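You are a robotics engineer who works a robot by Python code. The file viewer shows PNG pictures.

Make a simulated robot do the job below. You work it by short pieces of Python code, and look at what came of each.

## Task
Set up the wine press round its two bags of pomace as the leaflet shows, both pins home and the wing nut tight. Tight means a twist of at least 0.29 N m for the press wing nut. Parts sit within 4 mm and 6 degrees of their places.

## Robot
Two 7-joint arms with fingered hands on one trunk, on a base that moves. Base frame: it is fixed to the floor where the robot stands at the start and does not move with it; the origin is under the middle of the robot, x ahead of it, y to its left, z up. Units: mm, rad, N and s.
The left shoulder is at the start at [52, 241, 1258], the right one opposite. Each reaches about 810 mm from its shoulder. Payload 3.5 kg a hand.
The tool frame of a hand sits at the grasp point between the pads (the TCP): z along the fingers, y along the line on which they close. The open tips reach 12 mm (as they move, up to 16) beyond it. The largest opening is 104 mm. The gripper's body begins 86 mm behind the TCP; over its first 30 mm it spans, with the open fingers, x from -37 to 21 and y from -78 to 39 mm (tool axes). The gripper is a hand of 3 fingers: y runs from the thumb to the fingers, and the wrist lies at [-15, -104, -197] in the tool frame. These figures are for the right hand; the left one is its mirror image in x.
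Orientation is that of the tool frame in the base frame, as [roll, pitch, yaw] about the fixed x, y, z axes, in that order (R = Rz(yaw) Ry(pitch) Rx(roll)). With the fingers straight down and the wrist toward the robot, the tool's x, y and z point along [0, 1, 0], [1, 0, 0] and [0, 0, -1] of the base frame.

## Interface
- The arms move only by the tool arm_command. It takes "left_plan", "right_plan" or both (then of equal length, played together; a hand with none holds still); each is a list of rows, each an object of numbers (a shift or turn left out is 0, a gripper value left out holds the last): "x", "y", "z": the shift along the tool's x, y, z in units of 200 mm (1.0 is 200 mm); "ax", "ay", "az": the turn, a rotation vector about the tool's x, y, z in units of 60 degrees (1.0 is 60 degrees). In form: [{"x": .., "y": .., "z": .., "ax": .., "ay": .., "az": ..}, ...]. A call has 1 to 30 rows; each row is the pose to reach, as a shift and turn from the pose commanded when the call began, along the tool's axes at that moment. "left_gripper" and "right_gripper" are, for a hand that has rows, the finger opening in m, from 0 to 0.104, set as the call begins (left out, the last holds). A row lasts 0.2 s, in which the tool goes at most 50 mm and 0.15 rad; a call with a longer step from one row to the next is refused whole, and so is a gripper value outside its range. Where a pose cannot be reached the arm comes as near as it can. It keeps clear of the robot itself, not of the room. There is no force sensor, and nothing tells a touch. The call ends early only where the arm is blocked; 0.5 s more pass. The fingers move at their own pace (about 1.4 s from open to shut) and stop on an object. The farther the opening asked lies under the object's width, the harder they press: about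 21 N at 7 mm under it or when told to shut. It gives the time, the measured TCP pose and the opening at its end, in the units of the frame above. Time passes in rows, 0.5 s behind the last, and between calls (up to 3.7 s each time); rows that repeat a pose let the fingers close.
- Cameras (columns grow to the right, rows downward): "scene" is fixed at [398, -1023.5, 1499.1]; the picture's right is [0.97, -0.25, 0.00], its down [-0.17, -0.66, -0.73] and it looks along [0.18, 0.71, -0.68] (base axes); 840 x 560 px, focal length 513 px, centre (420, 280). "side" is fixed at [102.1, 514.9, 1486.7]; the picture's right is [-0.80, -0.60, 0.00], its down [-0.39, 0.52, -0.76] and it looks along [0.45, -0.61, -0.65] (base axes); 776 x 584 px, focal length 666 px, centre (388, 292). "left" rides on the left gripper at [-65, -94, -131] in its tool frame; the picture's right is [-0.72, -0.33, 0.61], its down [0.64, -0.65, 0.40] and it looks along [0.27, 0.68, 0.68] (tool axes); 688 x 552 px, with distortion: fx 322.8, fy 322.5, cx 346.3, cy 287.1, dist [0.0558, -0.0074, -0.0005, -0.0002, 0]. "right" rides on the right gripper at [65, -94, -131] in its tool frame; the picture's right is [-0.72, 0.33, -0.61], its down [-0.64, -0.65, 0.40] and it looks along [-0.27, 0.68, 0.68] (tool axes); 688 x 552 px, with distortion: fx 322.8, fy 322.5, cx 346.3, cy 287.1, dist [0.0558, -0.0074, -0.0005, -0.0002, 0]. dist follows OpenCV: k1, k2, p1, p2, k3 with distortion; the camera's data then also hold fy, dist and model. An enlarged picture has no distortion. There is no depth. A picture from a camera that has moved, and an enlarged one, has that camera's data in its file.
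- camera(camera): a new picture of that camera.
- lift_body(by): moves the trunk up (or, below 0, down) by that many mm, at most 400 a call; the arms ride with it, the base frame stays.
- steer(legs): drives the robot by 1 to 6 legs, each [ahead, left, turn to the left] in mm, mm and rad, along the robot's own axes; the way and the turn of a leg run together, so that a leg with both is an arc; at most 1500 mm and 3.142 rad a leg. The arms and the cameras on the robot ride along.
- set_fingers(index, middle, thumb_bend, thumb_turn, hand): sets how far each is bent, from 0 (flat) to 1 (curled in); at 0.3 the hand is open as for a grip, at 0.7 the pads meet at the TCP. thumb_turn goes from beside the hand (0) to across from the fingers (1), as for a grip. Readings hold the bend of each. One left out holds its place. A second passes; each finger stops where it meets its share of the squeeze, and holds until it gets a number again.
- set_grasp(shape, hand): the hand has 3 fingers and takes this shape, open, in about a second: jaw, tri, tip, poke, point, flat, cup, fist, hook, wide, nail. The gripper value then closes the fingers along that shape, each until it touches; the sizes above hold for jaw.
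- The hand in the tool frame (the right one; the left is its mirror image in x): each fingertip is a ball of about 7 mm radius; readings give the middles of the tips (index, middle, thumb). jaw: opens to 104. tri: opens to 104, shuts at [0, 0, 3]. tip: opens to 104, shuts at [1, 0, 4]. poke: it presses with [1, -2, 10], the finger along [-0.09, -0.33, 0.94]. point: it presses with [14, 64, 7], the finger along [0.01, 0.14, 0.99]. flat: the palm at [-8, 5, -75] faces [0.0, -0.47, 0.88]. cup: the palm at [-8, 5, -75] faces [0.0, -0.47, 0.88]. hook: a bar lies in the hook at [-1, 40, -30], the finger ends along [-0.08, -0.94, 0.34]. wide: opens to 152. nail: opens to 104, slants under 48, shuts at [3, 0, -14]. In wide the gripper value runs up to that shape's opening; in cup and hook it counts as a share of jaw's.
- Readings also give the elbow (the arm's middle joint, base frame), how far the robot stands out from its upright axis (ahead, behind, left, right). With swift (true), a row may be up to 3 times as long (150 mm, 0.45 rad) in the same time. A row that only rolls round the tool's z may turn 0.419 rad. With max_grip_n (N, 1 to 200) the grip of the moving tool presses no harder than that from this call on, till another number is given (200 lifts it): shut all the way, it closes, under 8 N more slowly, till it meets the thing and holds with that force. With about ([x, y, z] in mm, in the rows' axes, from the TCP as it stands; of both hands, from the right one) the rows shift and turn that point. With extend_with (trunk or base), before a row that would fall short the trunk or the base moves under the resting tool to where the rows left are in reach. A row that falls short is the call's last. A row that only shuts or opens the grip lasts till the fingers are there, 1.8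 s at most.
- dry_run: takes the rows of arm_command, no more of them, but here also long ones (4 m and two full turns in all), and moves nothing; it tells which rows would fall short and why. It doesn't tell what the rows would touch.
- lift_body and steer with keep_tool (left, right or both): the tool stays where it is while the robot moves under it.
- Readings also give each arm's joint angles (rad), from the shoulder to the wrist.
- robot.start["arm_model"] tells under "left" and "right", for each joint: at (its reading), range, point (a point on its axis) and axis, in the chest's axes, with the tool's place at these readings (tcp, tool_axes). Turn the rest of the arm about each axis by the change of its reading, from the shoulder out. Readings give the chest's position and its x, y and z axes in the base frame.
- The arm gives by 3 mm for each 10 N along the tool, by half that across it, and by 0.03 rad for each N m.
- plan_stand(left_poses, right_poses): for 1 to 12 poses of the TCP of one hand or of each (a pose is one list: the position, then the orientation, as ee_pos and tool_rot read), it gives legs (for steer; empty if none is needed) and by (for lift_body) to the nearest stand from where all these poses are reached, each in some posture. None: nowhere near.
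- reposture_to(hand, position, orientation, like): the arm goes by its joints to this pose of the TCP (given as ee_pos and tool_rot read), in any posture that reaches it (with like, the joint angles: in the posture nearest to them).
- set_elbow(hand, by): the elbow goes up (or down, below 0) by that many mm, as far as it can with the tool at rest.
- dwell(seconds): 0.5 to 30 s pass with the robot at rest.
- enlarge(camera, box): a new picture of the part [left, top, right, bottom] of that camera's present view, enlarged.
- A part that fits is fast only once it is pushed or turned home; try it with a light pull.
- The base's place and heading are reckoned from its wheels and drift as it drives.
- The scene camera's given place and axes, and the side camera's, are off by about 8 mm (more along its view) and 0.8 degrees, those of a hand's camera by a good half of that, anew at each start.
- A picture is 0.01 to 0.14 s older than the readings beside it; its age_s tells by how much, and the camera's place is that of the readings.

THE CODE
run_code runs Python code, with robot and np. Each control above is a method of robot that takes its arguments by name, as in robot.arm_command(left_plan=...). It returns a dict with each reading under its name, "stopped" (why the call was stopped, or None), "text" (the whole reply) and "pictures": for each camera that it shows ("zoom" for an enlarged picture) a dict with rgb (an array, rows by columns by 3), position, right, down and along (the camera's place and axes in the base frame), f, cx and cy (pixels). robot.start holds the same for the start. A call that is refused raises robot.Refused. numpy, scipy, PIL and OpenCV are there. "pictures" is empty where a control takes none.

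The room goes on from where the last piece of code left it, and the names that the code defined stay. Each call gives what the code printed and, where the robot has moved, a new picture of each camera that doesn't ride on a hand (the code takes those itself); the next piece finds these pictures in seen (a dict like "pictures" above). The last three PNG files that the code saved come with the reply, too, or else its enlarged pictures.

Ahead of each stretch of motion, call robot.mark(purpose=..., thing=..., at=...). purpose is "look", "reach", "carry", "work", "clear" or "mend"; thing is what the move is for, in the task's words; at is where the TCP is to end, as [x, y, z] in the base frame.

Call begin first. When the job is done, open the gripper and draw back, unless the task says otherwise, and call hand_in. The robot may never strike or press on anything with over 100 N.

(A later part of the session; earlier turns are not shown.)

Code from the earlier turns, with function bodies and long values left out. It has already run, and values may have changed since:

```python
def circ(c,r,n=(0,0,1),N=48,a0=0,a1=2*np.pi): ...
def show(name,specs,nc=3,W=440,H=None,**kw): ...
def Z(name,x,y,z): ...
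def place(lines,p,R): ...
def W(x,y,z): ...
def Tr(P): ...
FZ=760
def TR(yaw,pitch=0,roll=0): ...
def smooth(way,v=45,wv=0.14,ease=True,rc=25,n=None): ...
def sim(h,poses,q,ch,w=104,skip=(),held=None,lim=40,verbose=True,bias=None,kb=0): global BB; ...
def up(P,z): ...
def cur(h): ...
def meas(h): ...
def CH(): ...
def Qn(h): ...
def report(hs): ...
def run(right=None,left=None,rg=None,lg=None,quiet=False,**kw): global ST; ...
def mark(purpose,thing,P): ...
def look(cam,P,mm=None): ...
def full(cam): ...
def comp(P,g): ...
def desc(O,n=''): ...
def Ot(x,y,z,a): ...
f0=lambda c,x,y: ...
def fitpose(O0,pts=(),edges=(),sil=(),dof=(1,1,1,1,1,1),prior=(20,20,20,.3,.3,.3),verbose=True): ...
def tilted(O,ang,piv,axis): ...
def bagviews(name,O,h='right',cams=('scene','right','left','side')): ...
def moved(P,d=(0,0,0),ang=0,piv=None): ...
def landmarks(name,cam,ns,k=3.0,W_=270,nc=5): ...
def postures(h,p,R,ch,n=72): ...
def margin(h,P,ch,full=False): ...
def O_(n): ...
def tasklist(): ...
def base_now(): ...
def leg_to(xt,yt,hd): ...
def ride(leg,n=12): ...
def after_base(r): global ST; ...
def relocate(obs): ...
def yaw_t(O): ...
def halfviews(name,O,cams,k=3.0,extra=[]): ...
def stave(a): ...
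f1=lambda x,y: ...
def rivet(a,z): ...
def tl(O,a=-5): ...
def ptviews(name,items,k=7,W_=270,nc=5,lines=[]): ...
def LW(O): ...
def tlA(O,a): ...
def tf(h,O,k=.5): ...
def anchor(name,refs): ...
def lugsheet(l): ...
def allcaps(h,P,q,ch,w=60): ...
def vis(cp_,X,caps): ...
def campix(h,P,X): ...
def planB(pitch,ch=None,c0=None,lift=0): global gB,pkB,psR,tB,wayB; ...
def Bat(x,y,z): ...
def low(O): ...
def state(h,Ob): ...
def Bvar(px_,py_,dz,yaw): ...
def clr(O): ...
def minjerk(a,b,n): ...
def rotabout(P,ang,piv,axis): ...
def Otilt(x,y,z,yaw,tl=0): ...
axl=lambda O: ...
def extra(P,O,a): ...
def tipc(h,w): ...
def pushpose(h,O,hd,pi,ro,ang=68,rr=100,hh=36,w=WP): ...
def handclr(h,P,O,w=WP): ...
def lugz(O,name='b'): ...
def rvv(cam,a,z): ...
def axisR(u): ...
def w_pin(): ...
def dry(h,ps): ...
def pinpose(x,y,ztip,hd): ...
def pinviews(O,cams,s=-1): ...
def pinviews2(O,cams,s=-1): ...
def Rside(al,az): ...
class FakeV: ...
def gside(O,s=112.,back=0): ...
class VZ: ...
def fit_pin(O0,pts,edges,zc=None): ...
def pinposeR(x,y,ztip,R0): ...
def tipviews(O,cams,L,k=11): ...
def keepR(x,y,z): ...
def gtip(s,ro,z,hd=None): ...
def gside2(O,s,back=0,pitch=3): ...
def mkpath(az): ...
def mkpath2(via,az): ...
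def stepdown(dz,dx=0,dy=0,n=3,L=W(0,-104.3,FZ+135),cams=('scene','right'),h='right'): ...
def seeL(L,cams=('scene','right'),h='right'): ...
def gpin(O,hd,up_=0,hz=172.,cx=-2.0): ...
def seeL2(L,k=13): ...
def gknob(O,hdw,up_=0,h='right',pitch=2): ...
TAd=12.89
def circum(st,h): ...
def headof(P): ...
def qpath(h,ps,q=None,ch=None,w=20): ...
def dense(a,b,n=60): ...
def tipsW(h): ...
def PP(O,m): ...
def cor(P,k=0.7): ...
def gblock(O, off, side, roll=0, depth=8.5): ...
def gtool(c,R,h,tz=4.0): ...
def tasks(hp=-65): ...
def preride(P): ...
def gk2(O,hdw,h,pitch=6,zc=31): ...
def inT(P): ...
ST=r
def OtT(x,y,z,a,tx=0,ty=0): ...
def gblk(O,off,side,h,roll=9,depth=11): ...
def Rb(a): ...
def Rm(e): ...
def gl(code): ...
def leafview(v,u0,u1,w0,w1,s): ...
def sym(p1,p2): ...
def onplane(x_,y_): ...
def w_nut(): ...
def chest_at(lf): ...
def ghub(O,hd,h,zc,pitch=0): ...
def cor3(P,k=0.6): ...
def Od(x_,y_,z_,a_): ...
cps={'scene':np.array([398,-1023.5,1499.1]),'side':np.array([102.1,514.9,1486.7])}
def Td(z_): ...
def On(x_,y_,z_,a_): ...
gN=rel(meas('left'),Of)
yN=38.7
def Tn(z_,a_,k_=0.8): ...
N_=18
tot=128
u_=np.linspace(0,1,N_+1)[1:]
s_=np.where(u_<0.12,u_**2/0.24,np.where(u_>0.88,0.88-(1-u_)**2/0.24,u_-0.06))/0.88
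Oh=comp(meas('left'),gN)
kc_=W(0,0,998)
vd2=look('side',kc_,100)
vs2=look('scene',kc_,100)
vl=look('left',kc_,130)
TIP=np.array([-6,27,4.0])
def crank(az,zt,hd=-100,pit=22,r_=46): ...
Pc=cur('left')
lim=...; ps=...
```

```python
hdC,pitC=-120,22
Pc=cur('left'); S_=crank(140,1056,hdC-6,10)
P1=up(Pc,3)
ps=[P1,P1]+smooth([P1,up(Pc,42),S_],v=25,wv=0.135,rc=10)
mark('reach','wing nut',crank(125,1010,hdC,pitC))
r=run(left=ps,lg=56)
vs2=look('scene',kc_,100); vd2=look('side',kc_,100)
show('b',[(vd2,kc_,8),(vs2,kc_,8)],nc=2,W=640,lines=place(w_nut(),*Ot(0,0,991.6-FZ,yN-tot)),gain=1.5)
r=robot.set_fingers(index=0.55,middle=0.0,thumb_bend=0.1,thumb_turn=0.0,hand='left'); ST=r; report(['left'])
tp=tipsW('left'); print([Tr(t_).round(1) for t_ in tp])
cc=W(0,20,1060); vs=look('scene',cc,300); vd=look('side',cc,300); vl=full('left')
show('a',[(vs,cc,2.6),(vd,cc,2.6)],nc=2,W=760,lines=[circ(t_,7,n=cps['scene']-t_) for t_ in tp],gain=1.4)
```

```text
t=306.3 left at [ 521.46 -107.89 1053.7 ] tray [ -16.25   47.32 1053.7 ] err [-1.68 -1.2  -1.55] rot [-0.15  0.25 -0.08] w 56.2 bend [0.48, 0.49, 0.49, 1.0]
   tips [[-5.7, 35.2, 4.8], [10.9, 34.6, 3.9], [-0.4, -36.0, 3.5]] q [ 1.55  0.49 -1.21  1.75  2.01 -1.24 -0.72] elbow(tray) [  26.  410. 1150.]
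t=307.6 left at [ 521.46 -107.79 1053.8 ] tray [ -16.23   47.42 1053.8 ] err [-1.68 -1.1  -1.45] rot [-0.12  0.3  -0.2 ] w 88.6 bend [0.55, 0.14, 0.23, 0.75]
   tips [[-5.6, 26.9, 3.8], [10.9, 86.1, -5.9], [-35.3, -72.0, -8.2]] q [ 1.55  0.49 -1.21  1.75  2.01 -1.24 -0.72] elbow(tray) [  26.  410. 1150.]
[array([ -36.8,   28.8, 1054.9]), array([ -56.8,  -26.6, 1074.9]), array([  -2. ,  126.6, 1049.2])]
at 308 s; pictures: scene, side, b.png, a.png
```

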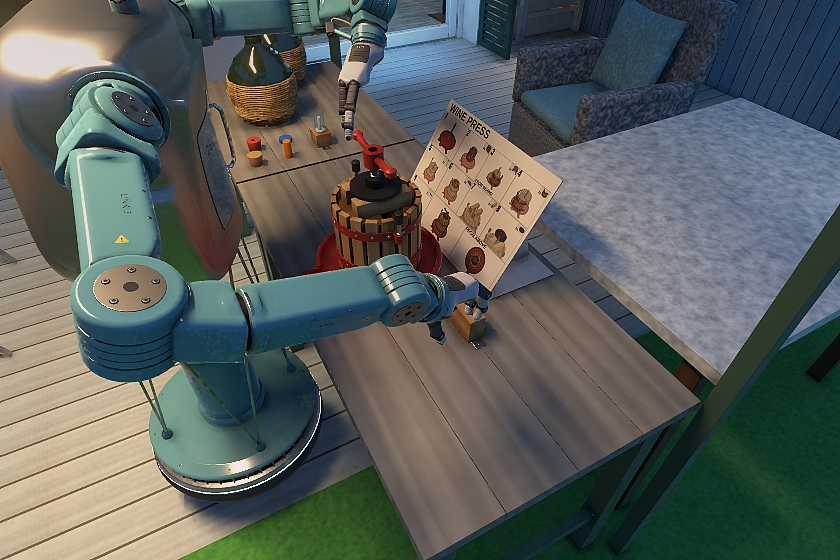

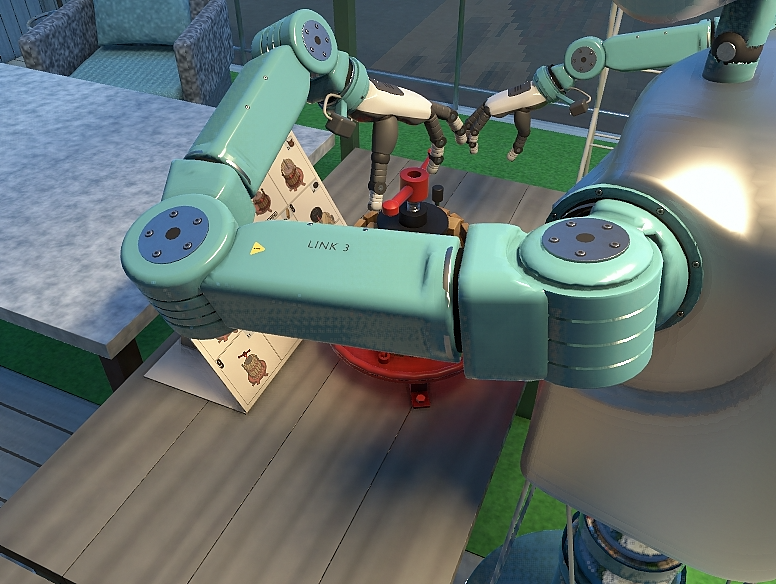

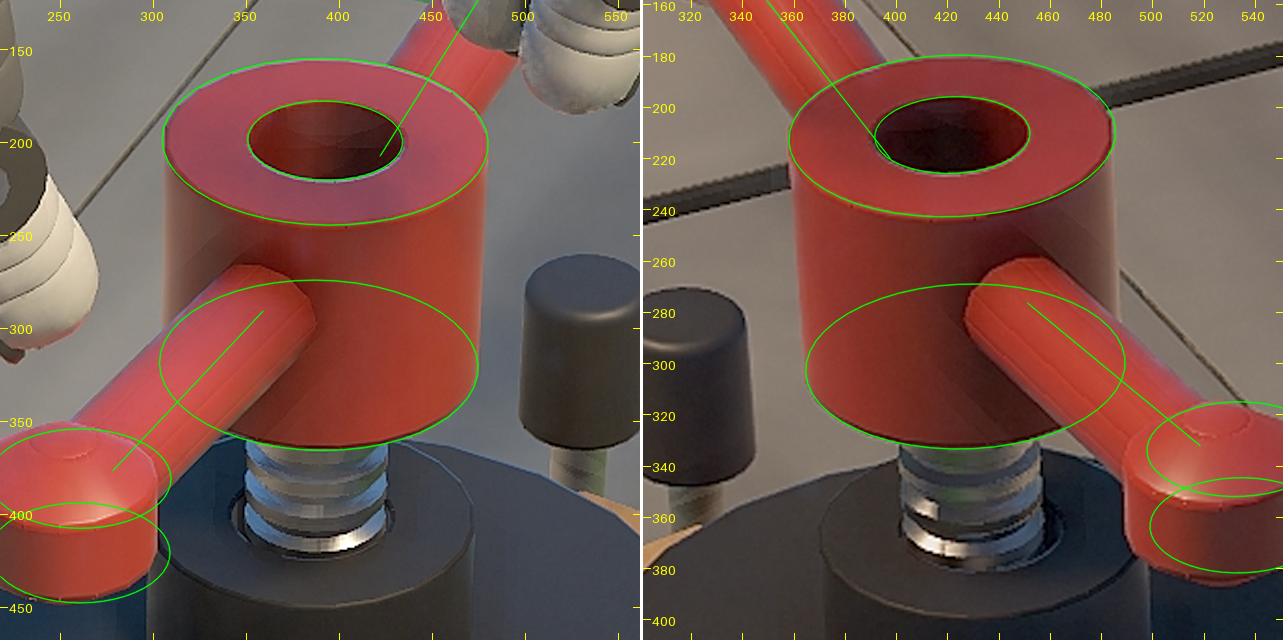

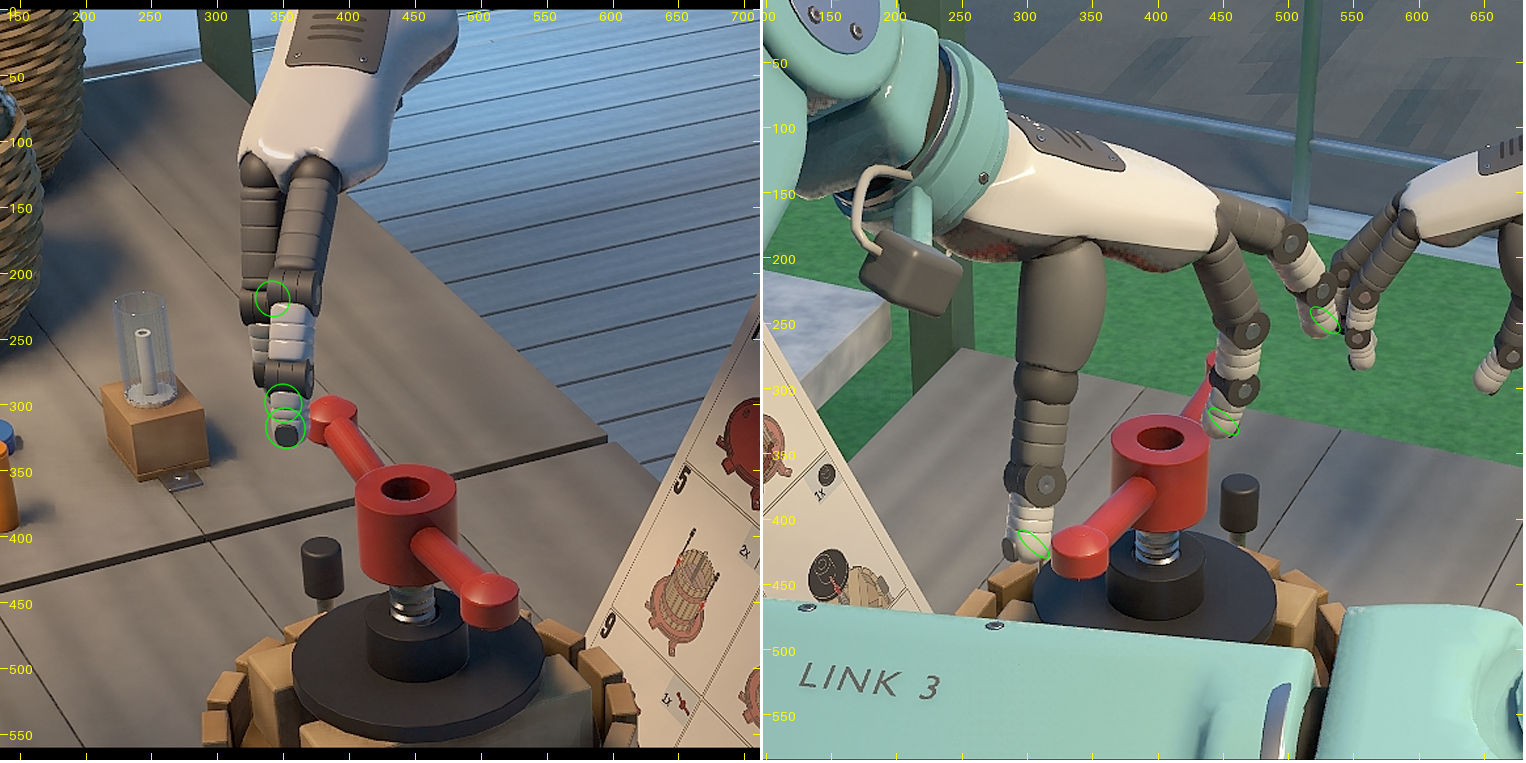

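```python
r=robot.dwell(seconds=1.5); ST=r; report(['left'])
tp=tipsW('left'); print([Tr(t_).round(1) for t_ in tp])
vs=look('scene',cc,300); vd=look('side',cc,300)
show('a',[(vs,cc,2.6),(vd,cc,2.6)],nc=2,W=760,lines=[circ(t_,7,n=cps['scene']-t_) for t_ in tp],gain=1.4)
```

```text
t=309.1 left at [ 521.46 -107.79 1053.8 ] tray [ -16.23   47.42 1053.8 ] err [-1.68 -1.1  -1.45] rot [-0.12  0.3  -0.2 ] w 110.1 bend [0.55, 0.0, 0.17, 0.4]
   tips [[-5.6, 26.9, 3.8], [10.7, 106.3, -19.6], [-81.2, -64.4, -36.1]] q [ 1.55  0.49 -1.21  1.75  2.01 -1.24 -0.72] elbow(tray) [  26.  410. 1150.]
[array([ -36.8,   28.8, 1054.9]), array([ -67.2,  -40.6, 1091.9]), array([ -40.5,  151.6, 1078.2])]
at 309 s; pictures: scene, side, a.png
```

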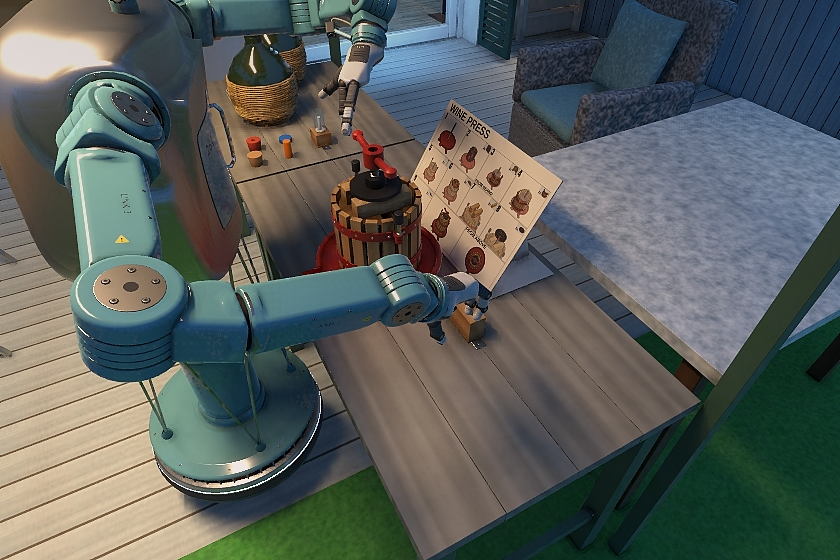

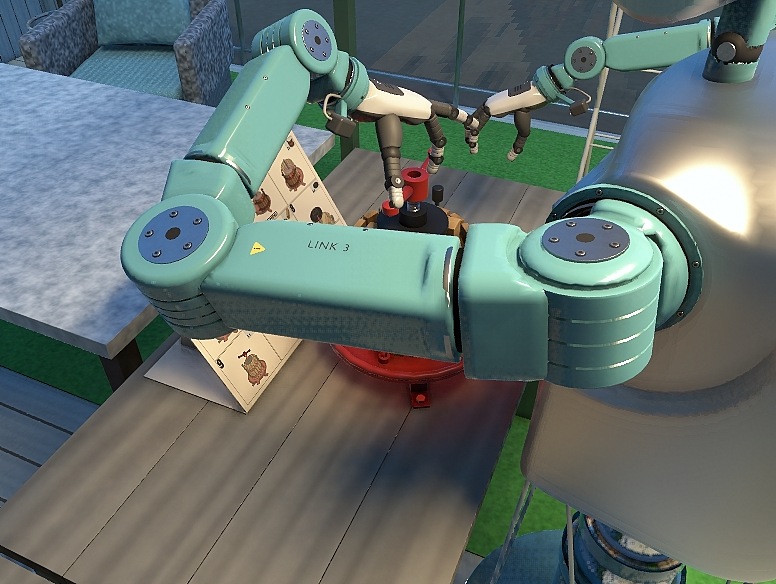

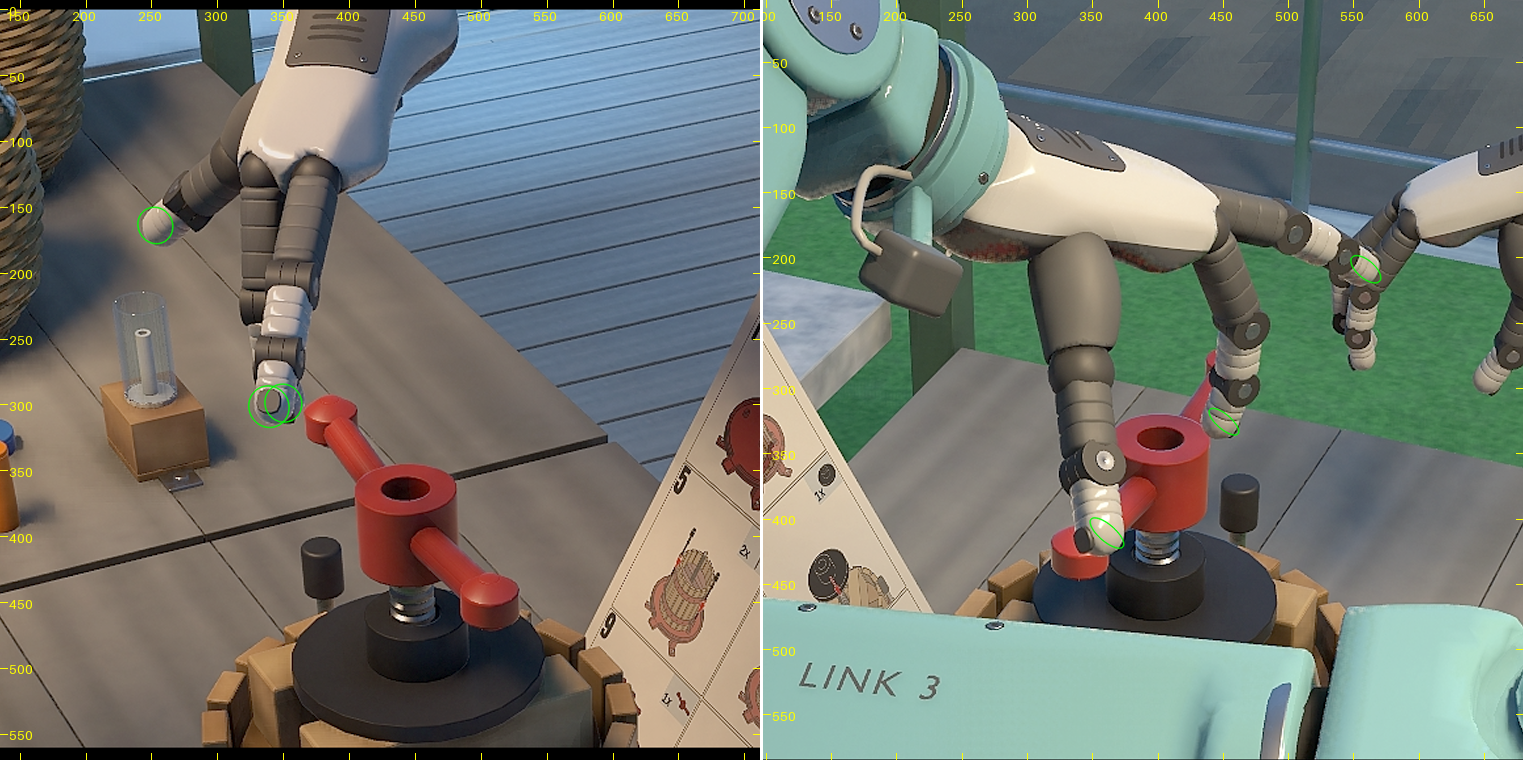

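```python
hdC,pitC=-120,19
PITCH=6.0
def zn(az): return 991.6-PITCH*max(0,(106.5-az))/360
eC=np.array([-1.2,-1.0,-1.4])
def ck(az,r_=46.5):
    P_=crank(az,zn(az)+18.5,hdC,pitC,r_); return (P_[0]-eC,P_[1])
Pc=cur('left')
steps=[10,13,18,24,29]+[32]*17+[28,22,14,6]
azs=134-np.cumsum(steps)
ps=minjerk(Pc,ck(134),4)+[ck(a_) for a_ in azs]
print(len(ps),azs[-1],zn(azs[-1]))
Q=qpath('left',ps); print(np.minimum(Q-lim[:,0],lim[:,1]-Q).min(0).round(2))
mark('work','wing nut',ps[-1])
r=run(left=ps)
tp=tipsW('left'); print([Tr(t_).round(1) for t_ in tp])
azw=azs[-1]-17; On_=Ot(0,0,zn(azs[-1])-FZ,azw)
cc=W(0,0,995); vs=look('scene',cc,220); vd=look('side',cc,220); vl=look('left',cc,220)
show('a',[(vs,cc,3.6),(vd,cc,3.6),(vl,cc,3.4)],nc=3,W=660,H=560,lines=place(w_nut(),*On_),gain=1.4)
```

```text
30 -574 980.2583333333333
[1.44 0.73 1.29 0.67 0.79 0.8  1.96]
t=315.5 left at [ 518.15 -109.66  994.2 ] tray [-19.88  46.33 994.2 ] err [-1.16 -0.9  -0.95] rot [ 0.04 -0.07  0.11] w 136.3 bend [0.55, 0.0, 0.12, 0.0]
   tips [[-7.5, 26.1, 4.0], [10.7, 106.3, -19.6], [-108.0, -42.6, -86.7]] q [ 1.36  0.6  -1.25  1.84  1.97 -1.   -0.8 ] elbow(tray) [   7.  448. 1105.]
[array([-39.3,  27.5, 998.9]), array([ -57.6,  -40.6, 1047.3]), array([ -79.5,  159.5, 1062.3])]
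at 316 s; pictures: scene, side, a.png
```

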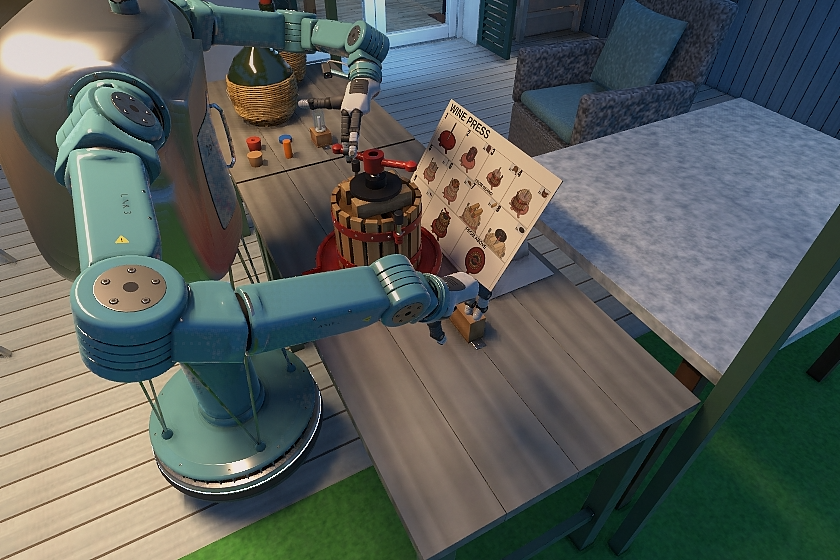

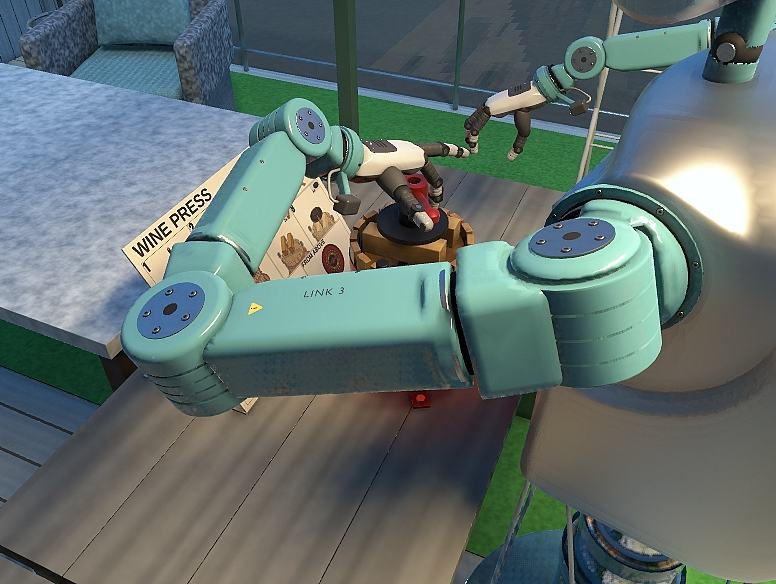

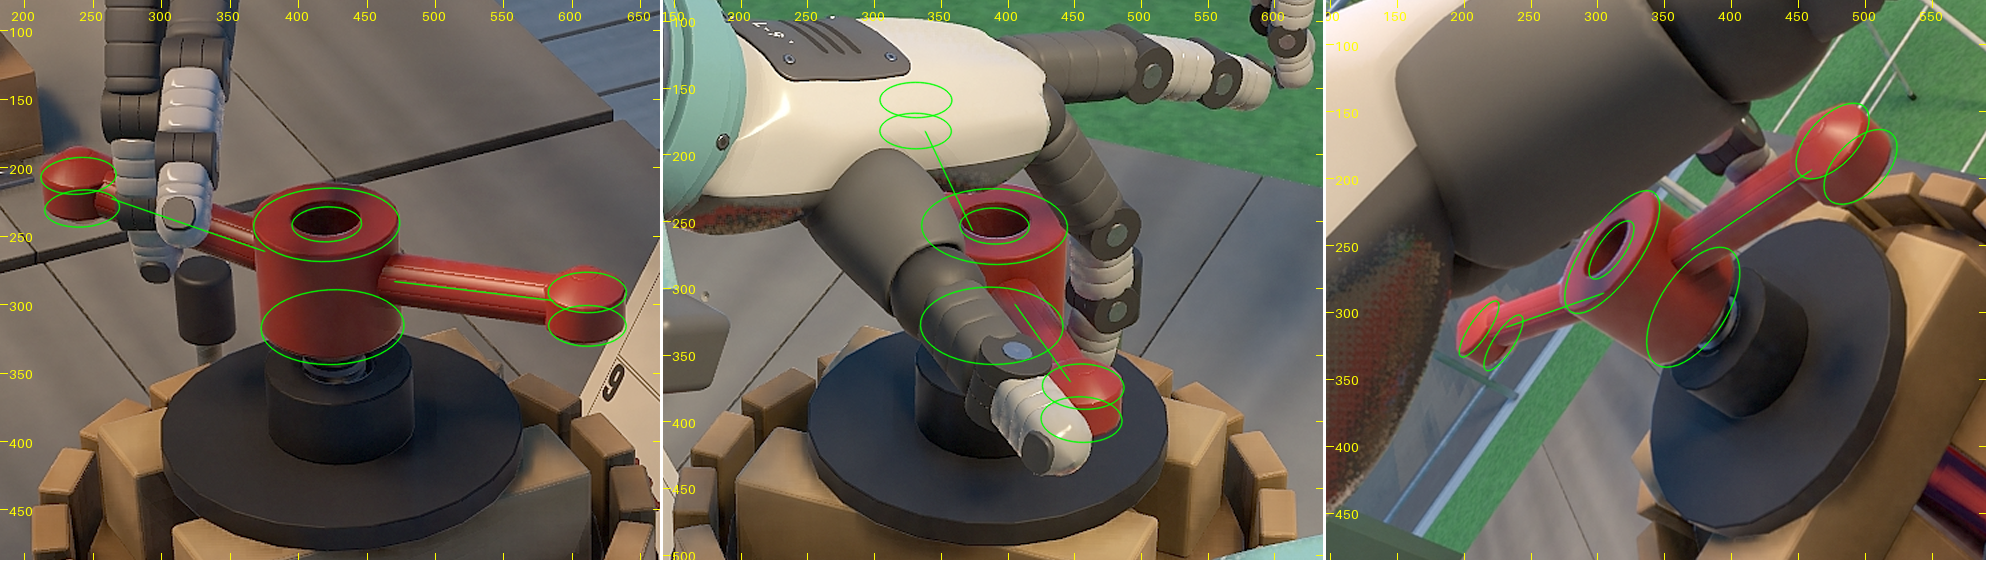

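```python
cc=W(0,0,985); vs2=look('scene',cc,90)
show('b',[(vs2,cc,11)],nc=1,W=900,gain=1.9)
```

```text
at 316 s; pictures: b.png
```

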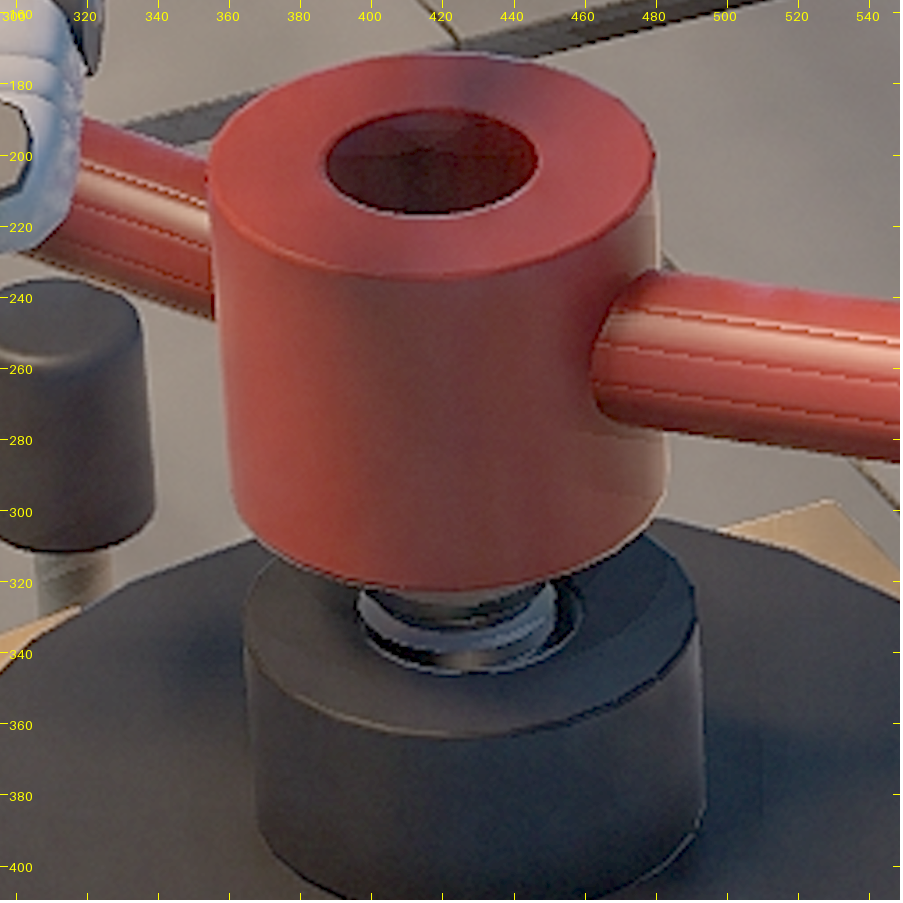

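```python
def onaxis(sh,x_,y_,r_=0,cam='scene',c=(0,0)):
    dv=cps[cam][:2]-W(0,0,0)[:2]; dv/=np.linalg.norm(dv); tgt=W(c[0],c[1],0)[:2]+r_*dv
    p_=Z(sh,x_,y_,1100); q_=Z(sh,x_,y_,900); t_=(dv@(tgt-p_[:2]))/(dv@(q_[:2]-p_[:2])); return p_[2]+t_*(q_[2]-p_[2])
zt=onaxis('b',432,162)-32; zb=onaxis('b',450,592,19.8); zd=onaxis('b',460,739,20.9,c=(0.3,-0.8)); zd2=onaxis('b',468,674,10.4,c=(0.3,-0.8))
print(zt,zb,zd,zd2)
turned=89.5-azw; print(turned,(991.7-zt)/turned*360, 'left turns',(zb-zd)/((991.7-zt)/turned*360))
```

```text
982.0928283779052 982.2171386776473 967.9883385857457 968.2349892681104
680.5 5.082412614186829 left turns 2.7996152953390507
at 316 s; pictures: none, as the robot has not moved
```

```python
az0=float(azs[-1])
def zn(az): return 982.15-5.0*(az0-az)/360
steps=[8,16,25]+[34]*23+[30,22,12,5]
azs=az0-np.cumsum(steps)
ps=[ck(a_,47) for a_ in azs]
print(len(ps),azs[-1],zn(azs[-1]))
mark('work','wing nut',ps[-1])
r=run(left=ps)
tp=tipsW('left'); print([Tr(t_).round(1) for t_ in tp])
azw=azs[-1]-17; On_=Ot(0,0,zn(azs[-1])-FZ,azw)
cc=W(0,0,985); vs=look('scene',cc,220); vd=look('side',cc,220); vl=look('left',cc,220); vs2=look('scene',W(0,0,978),90); vd2=look('side',W(0,0,978),90)
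show('a',[(vs,cc,3.6),(vd,cc,3.6),(vl,cc,3.4)],nc=3,W=660,H=560,lines=place(w_nut(),*On_),gain=1.4)
show('b',[(vs2,W(0,0,978),10),(vd2,W(0,0,978),10)],nc=2,W=800,gain=1.9)
```

```text
30 -1474.0 969.65
t=322.2 left at [ 606.82 -143.17  982.8 ] tray [ 59.09  -6.11 982.8 ] err [ 0.29 -0.72 -1.74] rot [ 0.09 -0.09 -0.07] w 135.8 bend [0.58, 0.0, 0.1, 0.0]
   tips [[-9.6, 22.8, 4.1], [10.7, 106.3, -19.6], [-108.1, -42.8, -87.7]] q [ 1.4   0.35 -1.24  1.33  2.04 -1.14 -1.05] elbow(tray) [  24.  372. 1108.]
chest moved [-2.3  0.7 -0.3]
[array([ 39.3, -21.1, 986.3]), array([  21.1,  -93. , 1035.8]), array([  -0. ,  107.7, 1051.8])]
at 322 s; pictures: scene, side, a.png, b.png
```

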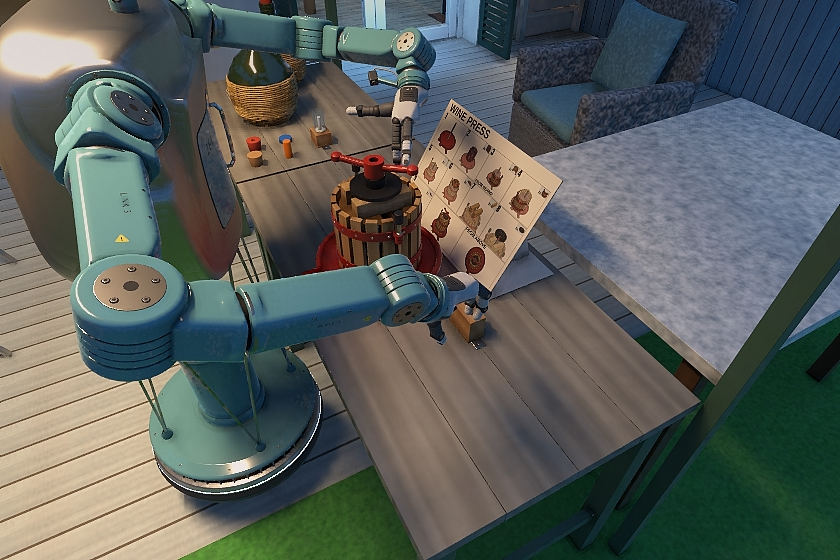

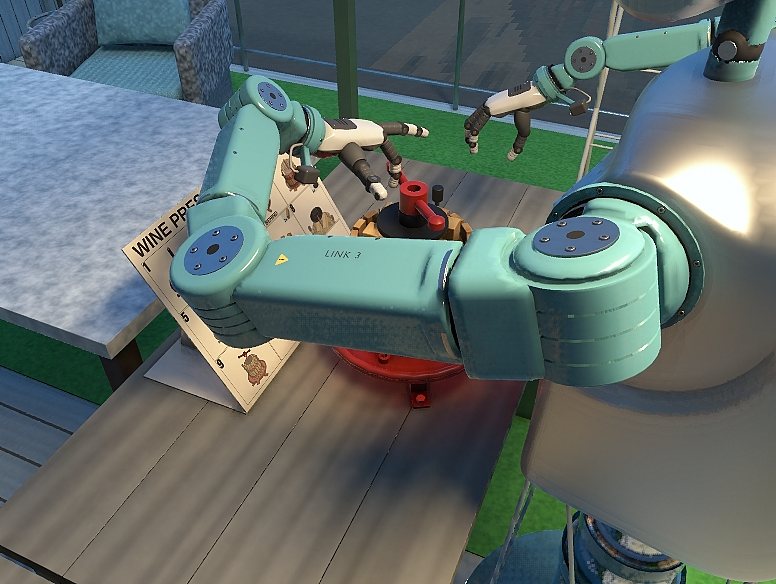

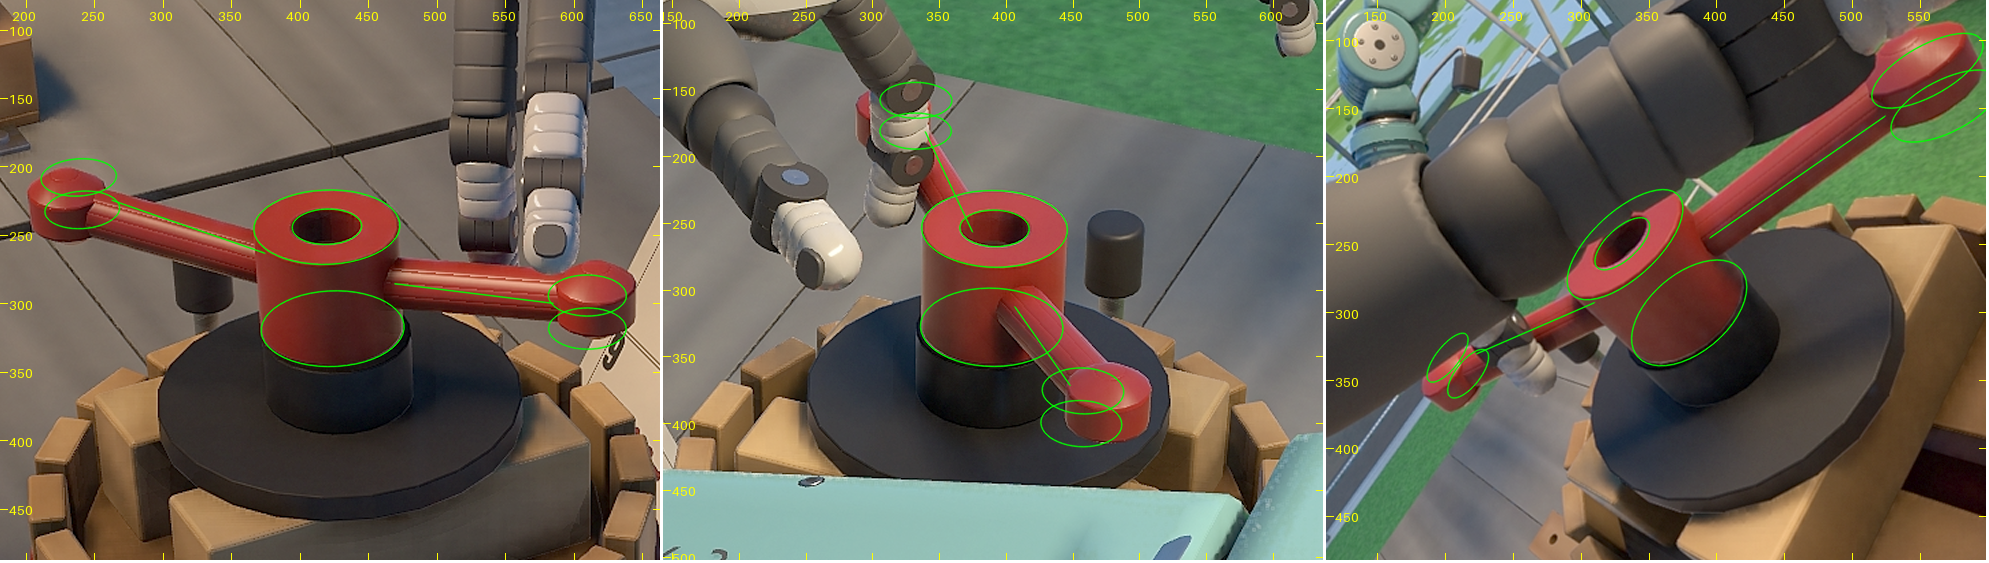

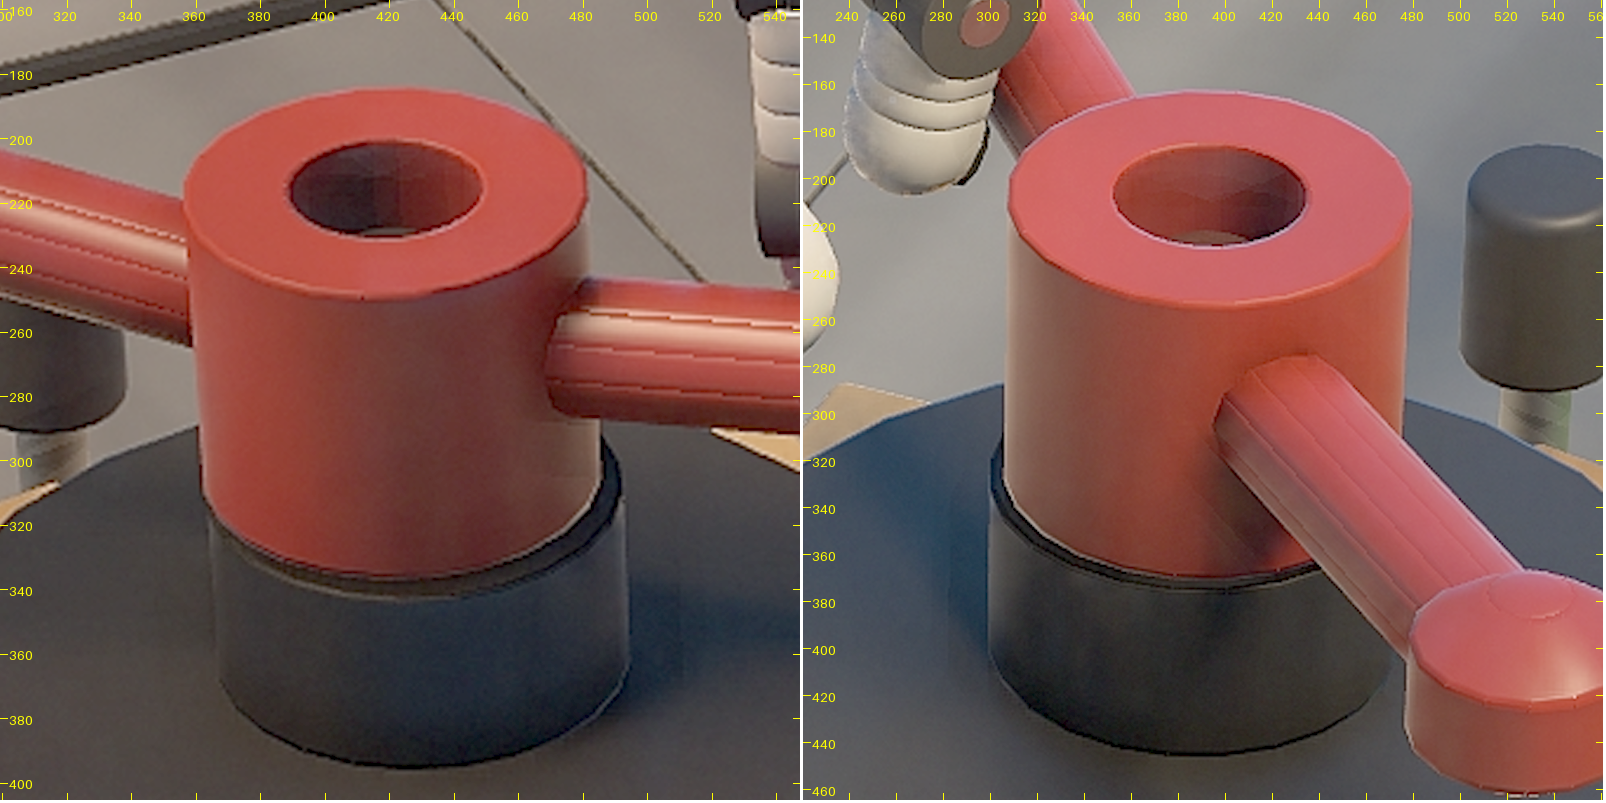

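```python
print(azs[-5:],az0,hdC,pitC,eC)
print(Tr(tipsW('left')[0]))
```

```text
[-1405. -1435. -1457. -1469. -1474.] -574.0 -120 19 [-1.2 -1.  -1.4]
[ 39.31 -21.12 986.29]
at 322 s; pictures: none, as the robot has not moved
```

```python
vs0=look('scene',W(0,0,965),260); vd0=look('side',W(0,0,965),260); vl0=full('left')
show('a',[(vs0,W(0,0,965),3.2),(vd0,W(0,0,965),3.2)],nc=2,W=760,H=700)
show('b',[(vl0,W(20,-20,980),3.0)],nc=1,W=900,H=800)
print(ST['text'])
```

```text
time: 322.2
left_ee_pos: [605.8, -138.8, 982.8]
left_tool_rot: [2.812, -0.001, -0.293]
left_grip_width: 135.8
left_shape: fingers
left_bend: [0.58, 0.0, 0.1, 0.0]
left_fingertips: [[-9.6, 22.8, 4.1], [10.7, 106.3, -19.6], [-108.1, -42.8, -87.7]]
left_joint angles: [1.403, 0.347, -1.236, 1.33, 2.044, -1.14, -1.051]
left_elbow: [484.8, 221.2, 1107.6]
right_ee_pos: [609.1, -490.9, 889.0]
right_tool_rot: [2.964, 0.004, 2.065]
right_grip_width: 53.8
right_shape: jaw
right_bend: [0.49, 0.49, 0.5, 1.0]
right_fingertips: [[6.3, 34.4, 3.5], [-12.0, 35.3, 4.3], [0.3, -34.9, 2.8]]
right_joint angles: [0.869, 1.415, -1.031, 1.765, 1.674, -0.506, -0.375]
right_elbow: [229.1, -625.0, 1142.0]
left joints allow a turn about the tool's z of: [1.222, -4.014]
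trunk travel left (down, up): [-283.0, 471.0]
robot x, y, heading: [119.6, -87.7, -0.029]
stands out: [600.0, 240.0, 392.0, 596.0]
chest position: [168.2, -86.5, 1188.0]
chest axes: [[0.9895, -0.0323, -0.1408], [0.0326, 0.9995, -0.0001], [0.1408, -0.0045, 0.99]]
at 322 s; pictures: a.png, b.png
```

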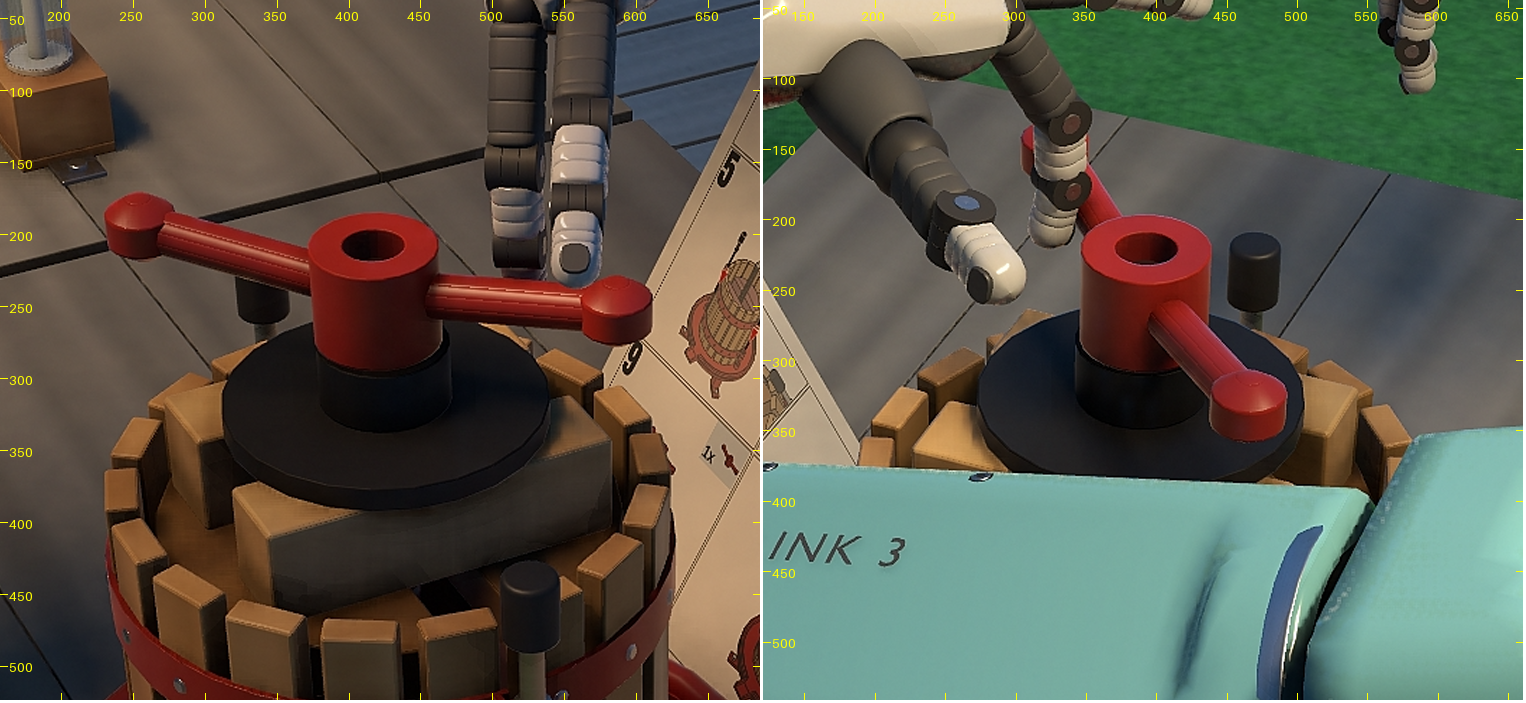

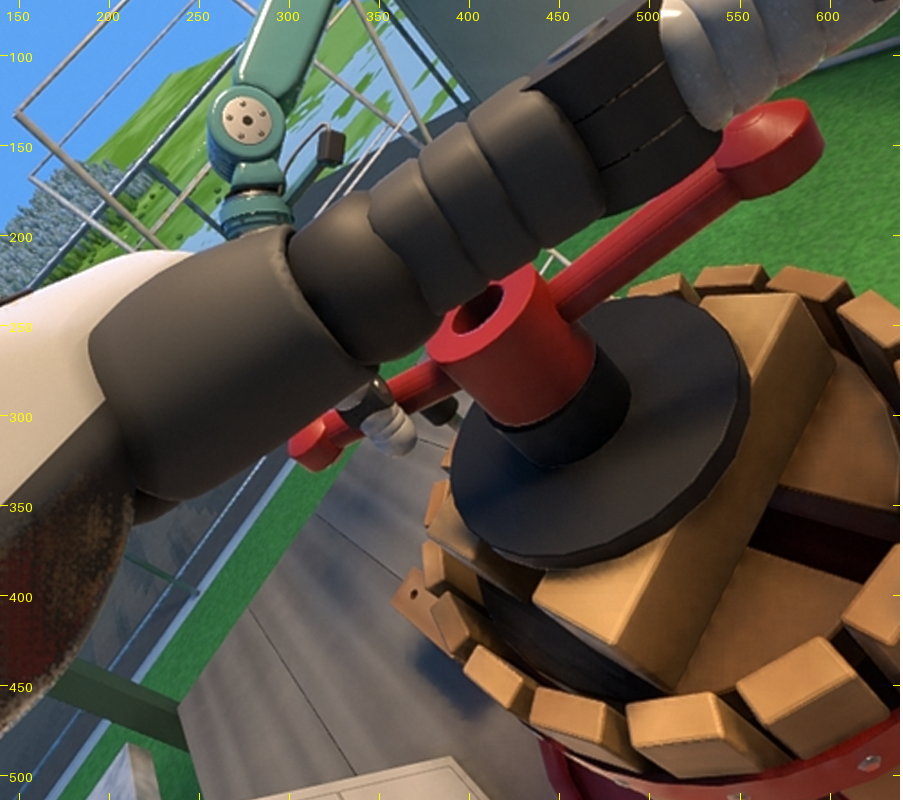

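```python
vs1=look('scene',W(0,0,970)); vd1=look('side',W(0,0,970)); vl1=look('left',W(0,0,970),70)
show('a',[(vs1,W(0,0,972),9),(vd1,W(0,0,972),9),(vl1,W(0,0,972),9)],nc=3,W=560,H=560,gain=2.2)
print(azs)
```

```text
[ -582.  -598.  -623.  -657.  -691.  -725.  -759.  -793.  -827.  -861.  -895.  -929.  -963.  -997. -1031. -1065. -1099. -1133. -1167. -1201. -1235. -1269.
 -1303. -1337. -1371. -1405. -1435. -1457. -1469. -1474.]
at 322 s; pictures: a.png
```

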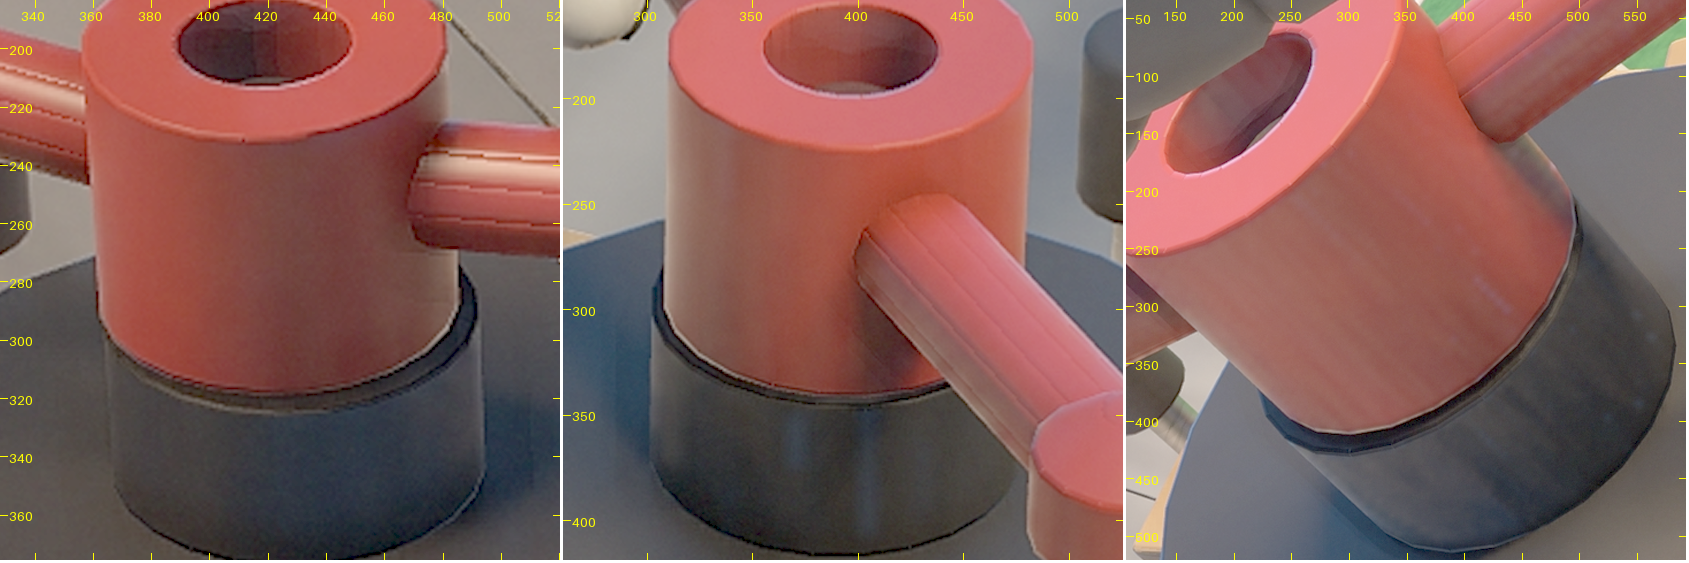

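```python
def redmask(v):
    a=v.rgb.astype(float) if hasattr(v,'rgb') else None
    return a
print([k for k in dir(vs0) if not k.startswith('__')])
azs=list(azs)
new=[-1479,-1485]
P_=[ck(a,47) for a in new]; mark('work','wing nut',P_[-1])
run(left=P_); azs+=new
print(ST['left_fingertips'][0],ST['left_bend'],Tr(tipsW('left')[0]))
vs2=look('scene',W(0,0,965),260); vd2=look('side',W(0,0,965),260)
show('a',[(vs0,W(0,0,975),3.6),(vs2,W(0,0,975),3.6)],nc=2,W=800,H=560)
```

```text
['R0', 'cam', 'cx', 'cy', 'f', 'p0', 'rgb']
t=322.8 left at [ 601.87 -151.53  984.6 ] tray [ 52.39 -13.16 984.6 ] err [-0.63 -1.04  0.21] rot [ 0.08 -0.14 -0.12] w 135.8 bend [0.58, 0.0, 0.1, 0.0]
   tips [[-8.0, 23.4, 4.2], [10.7, 106.3, -19.6], [-108.1, -42.8, -87.7]] q [ 1.42  0.34 -1.27  1.34  2.06 -1.11 -1.04] elbow(tray) [  23.  369. 1109.]
chest moved [2.5 0.2 1.1]
[-8.0, 23.4, 4.2] [0.58, 0.0, 0.1, 0.0] [ 33.67 -29.47 988.18]
at 323 s; pictures: scene, side, a.png
```

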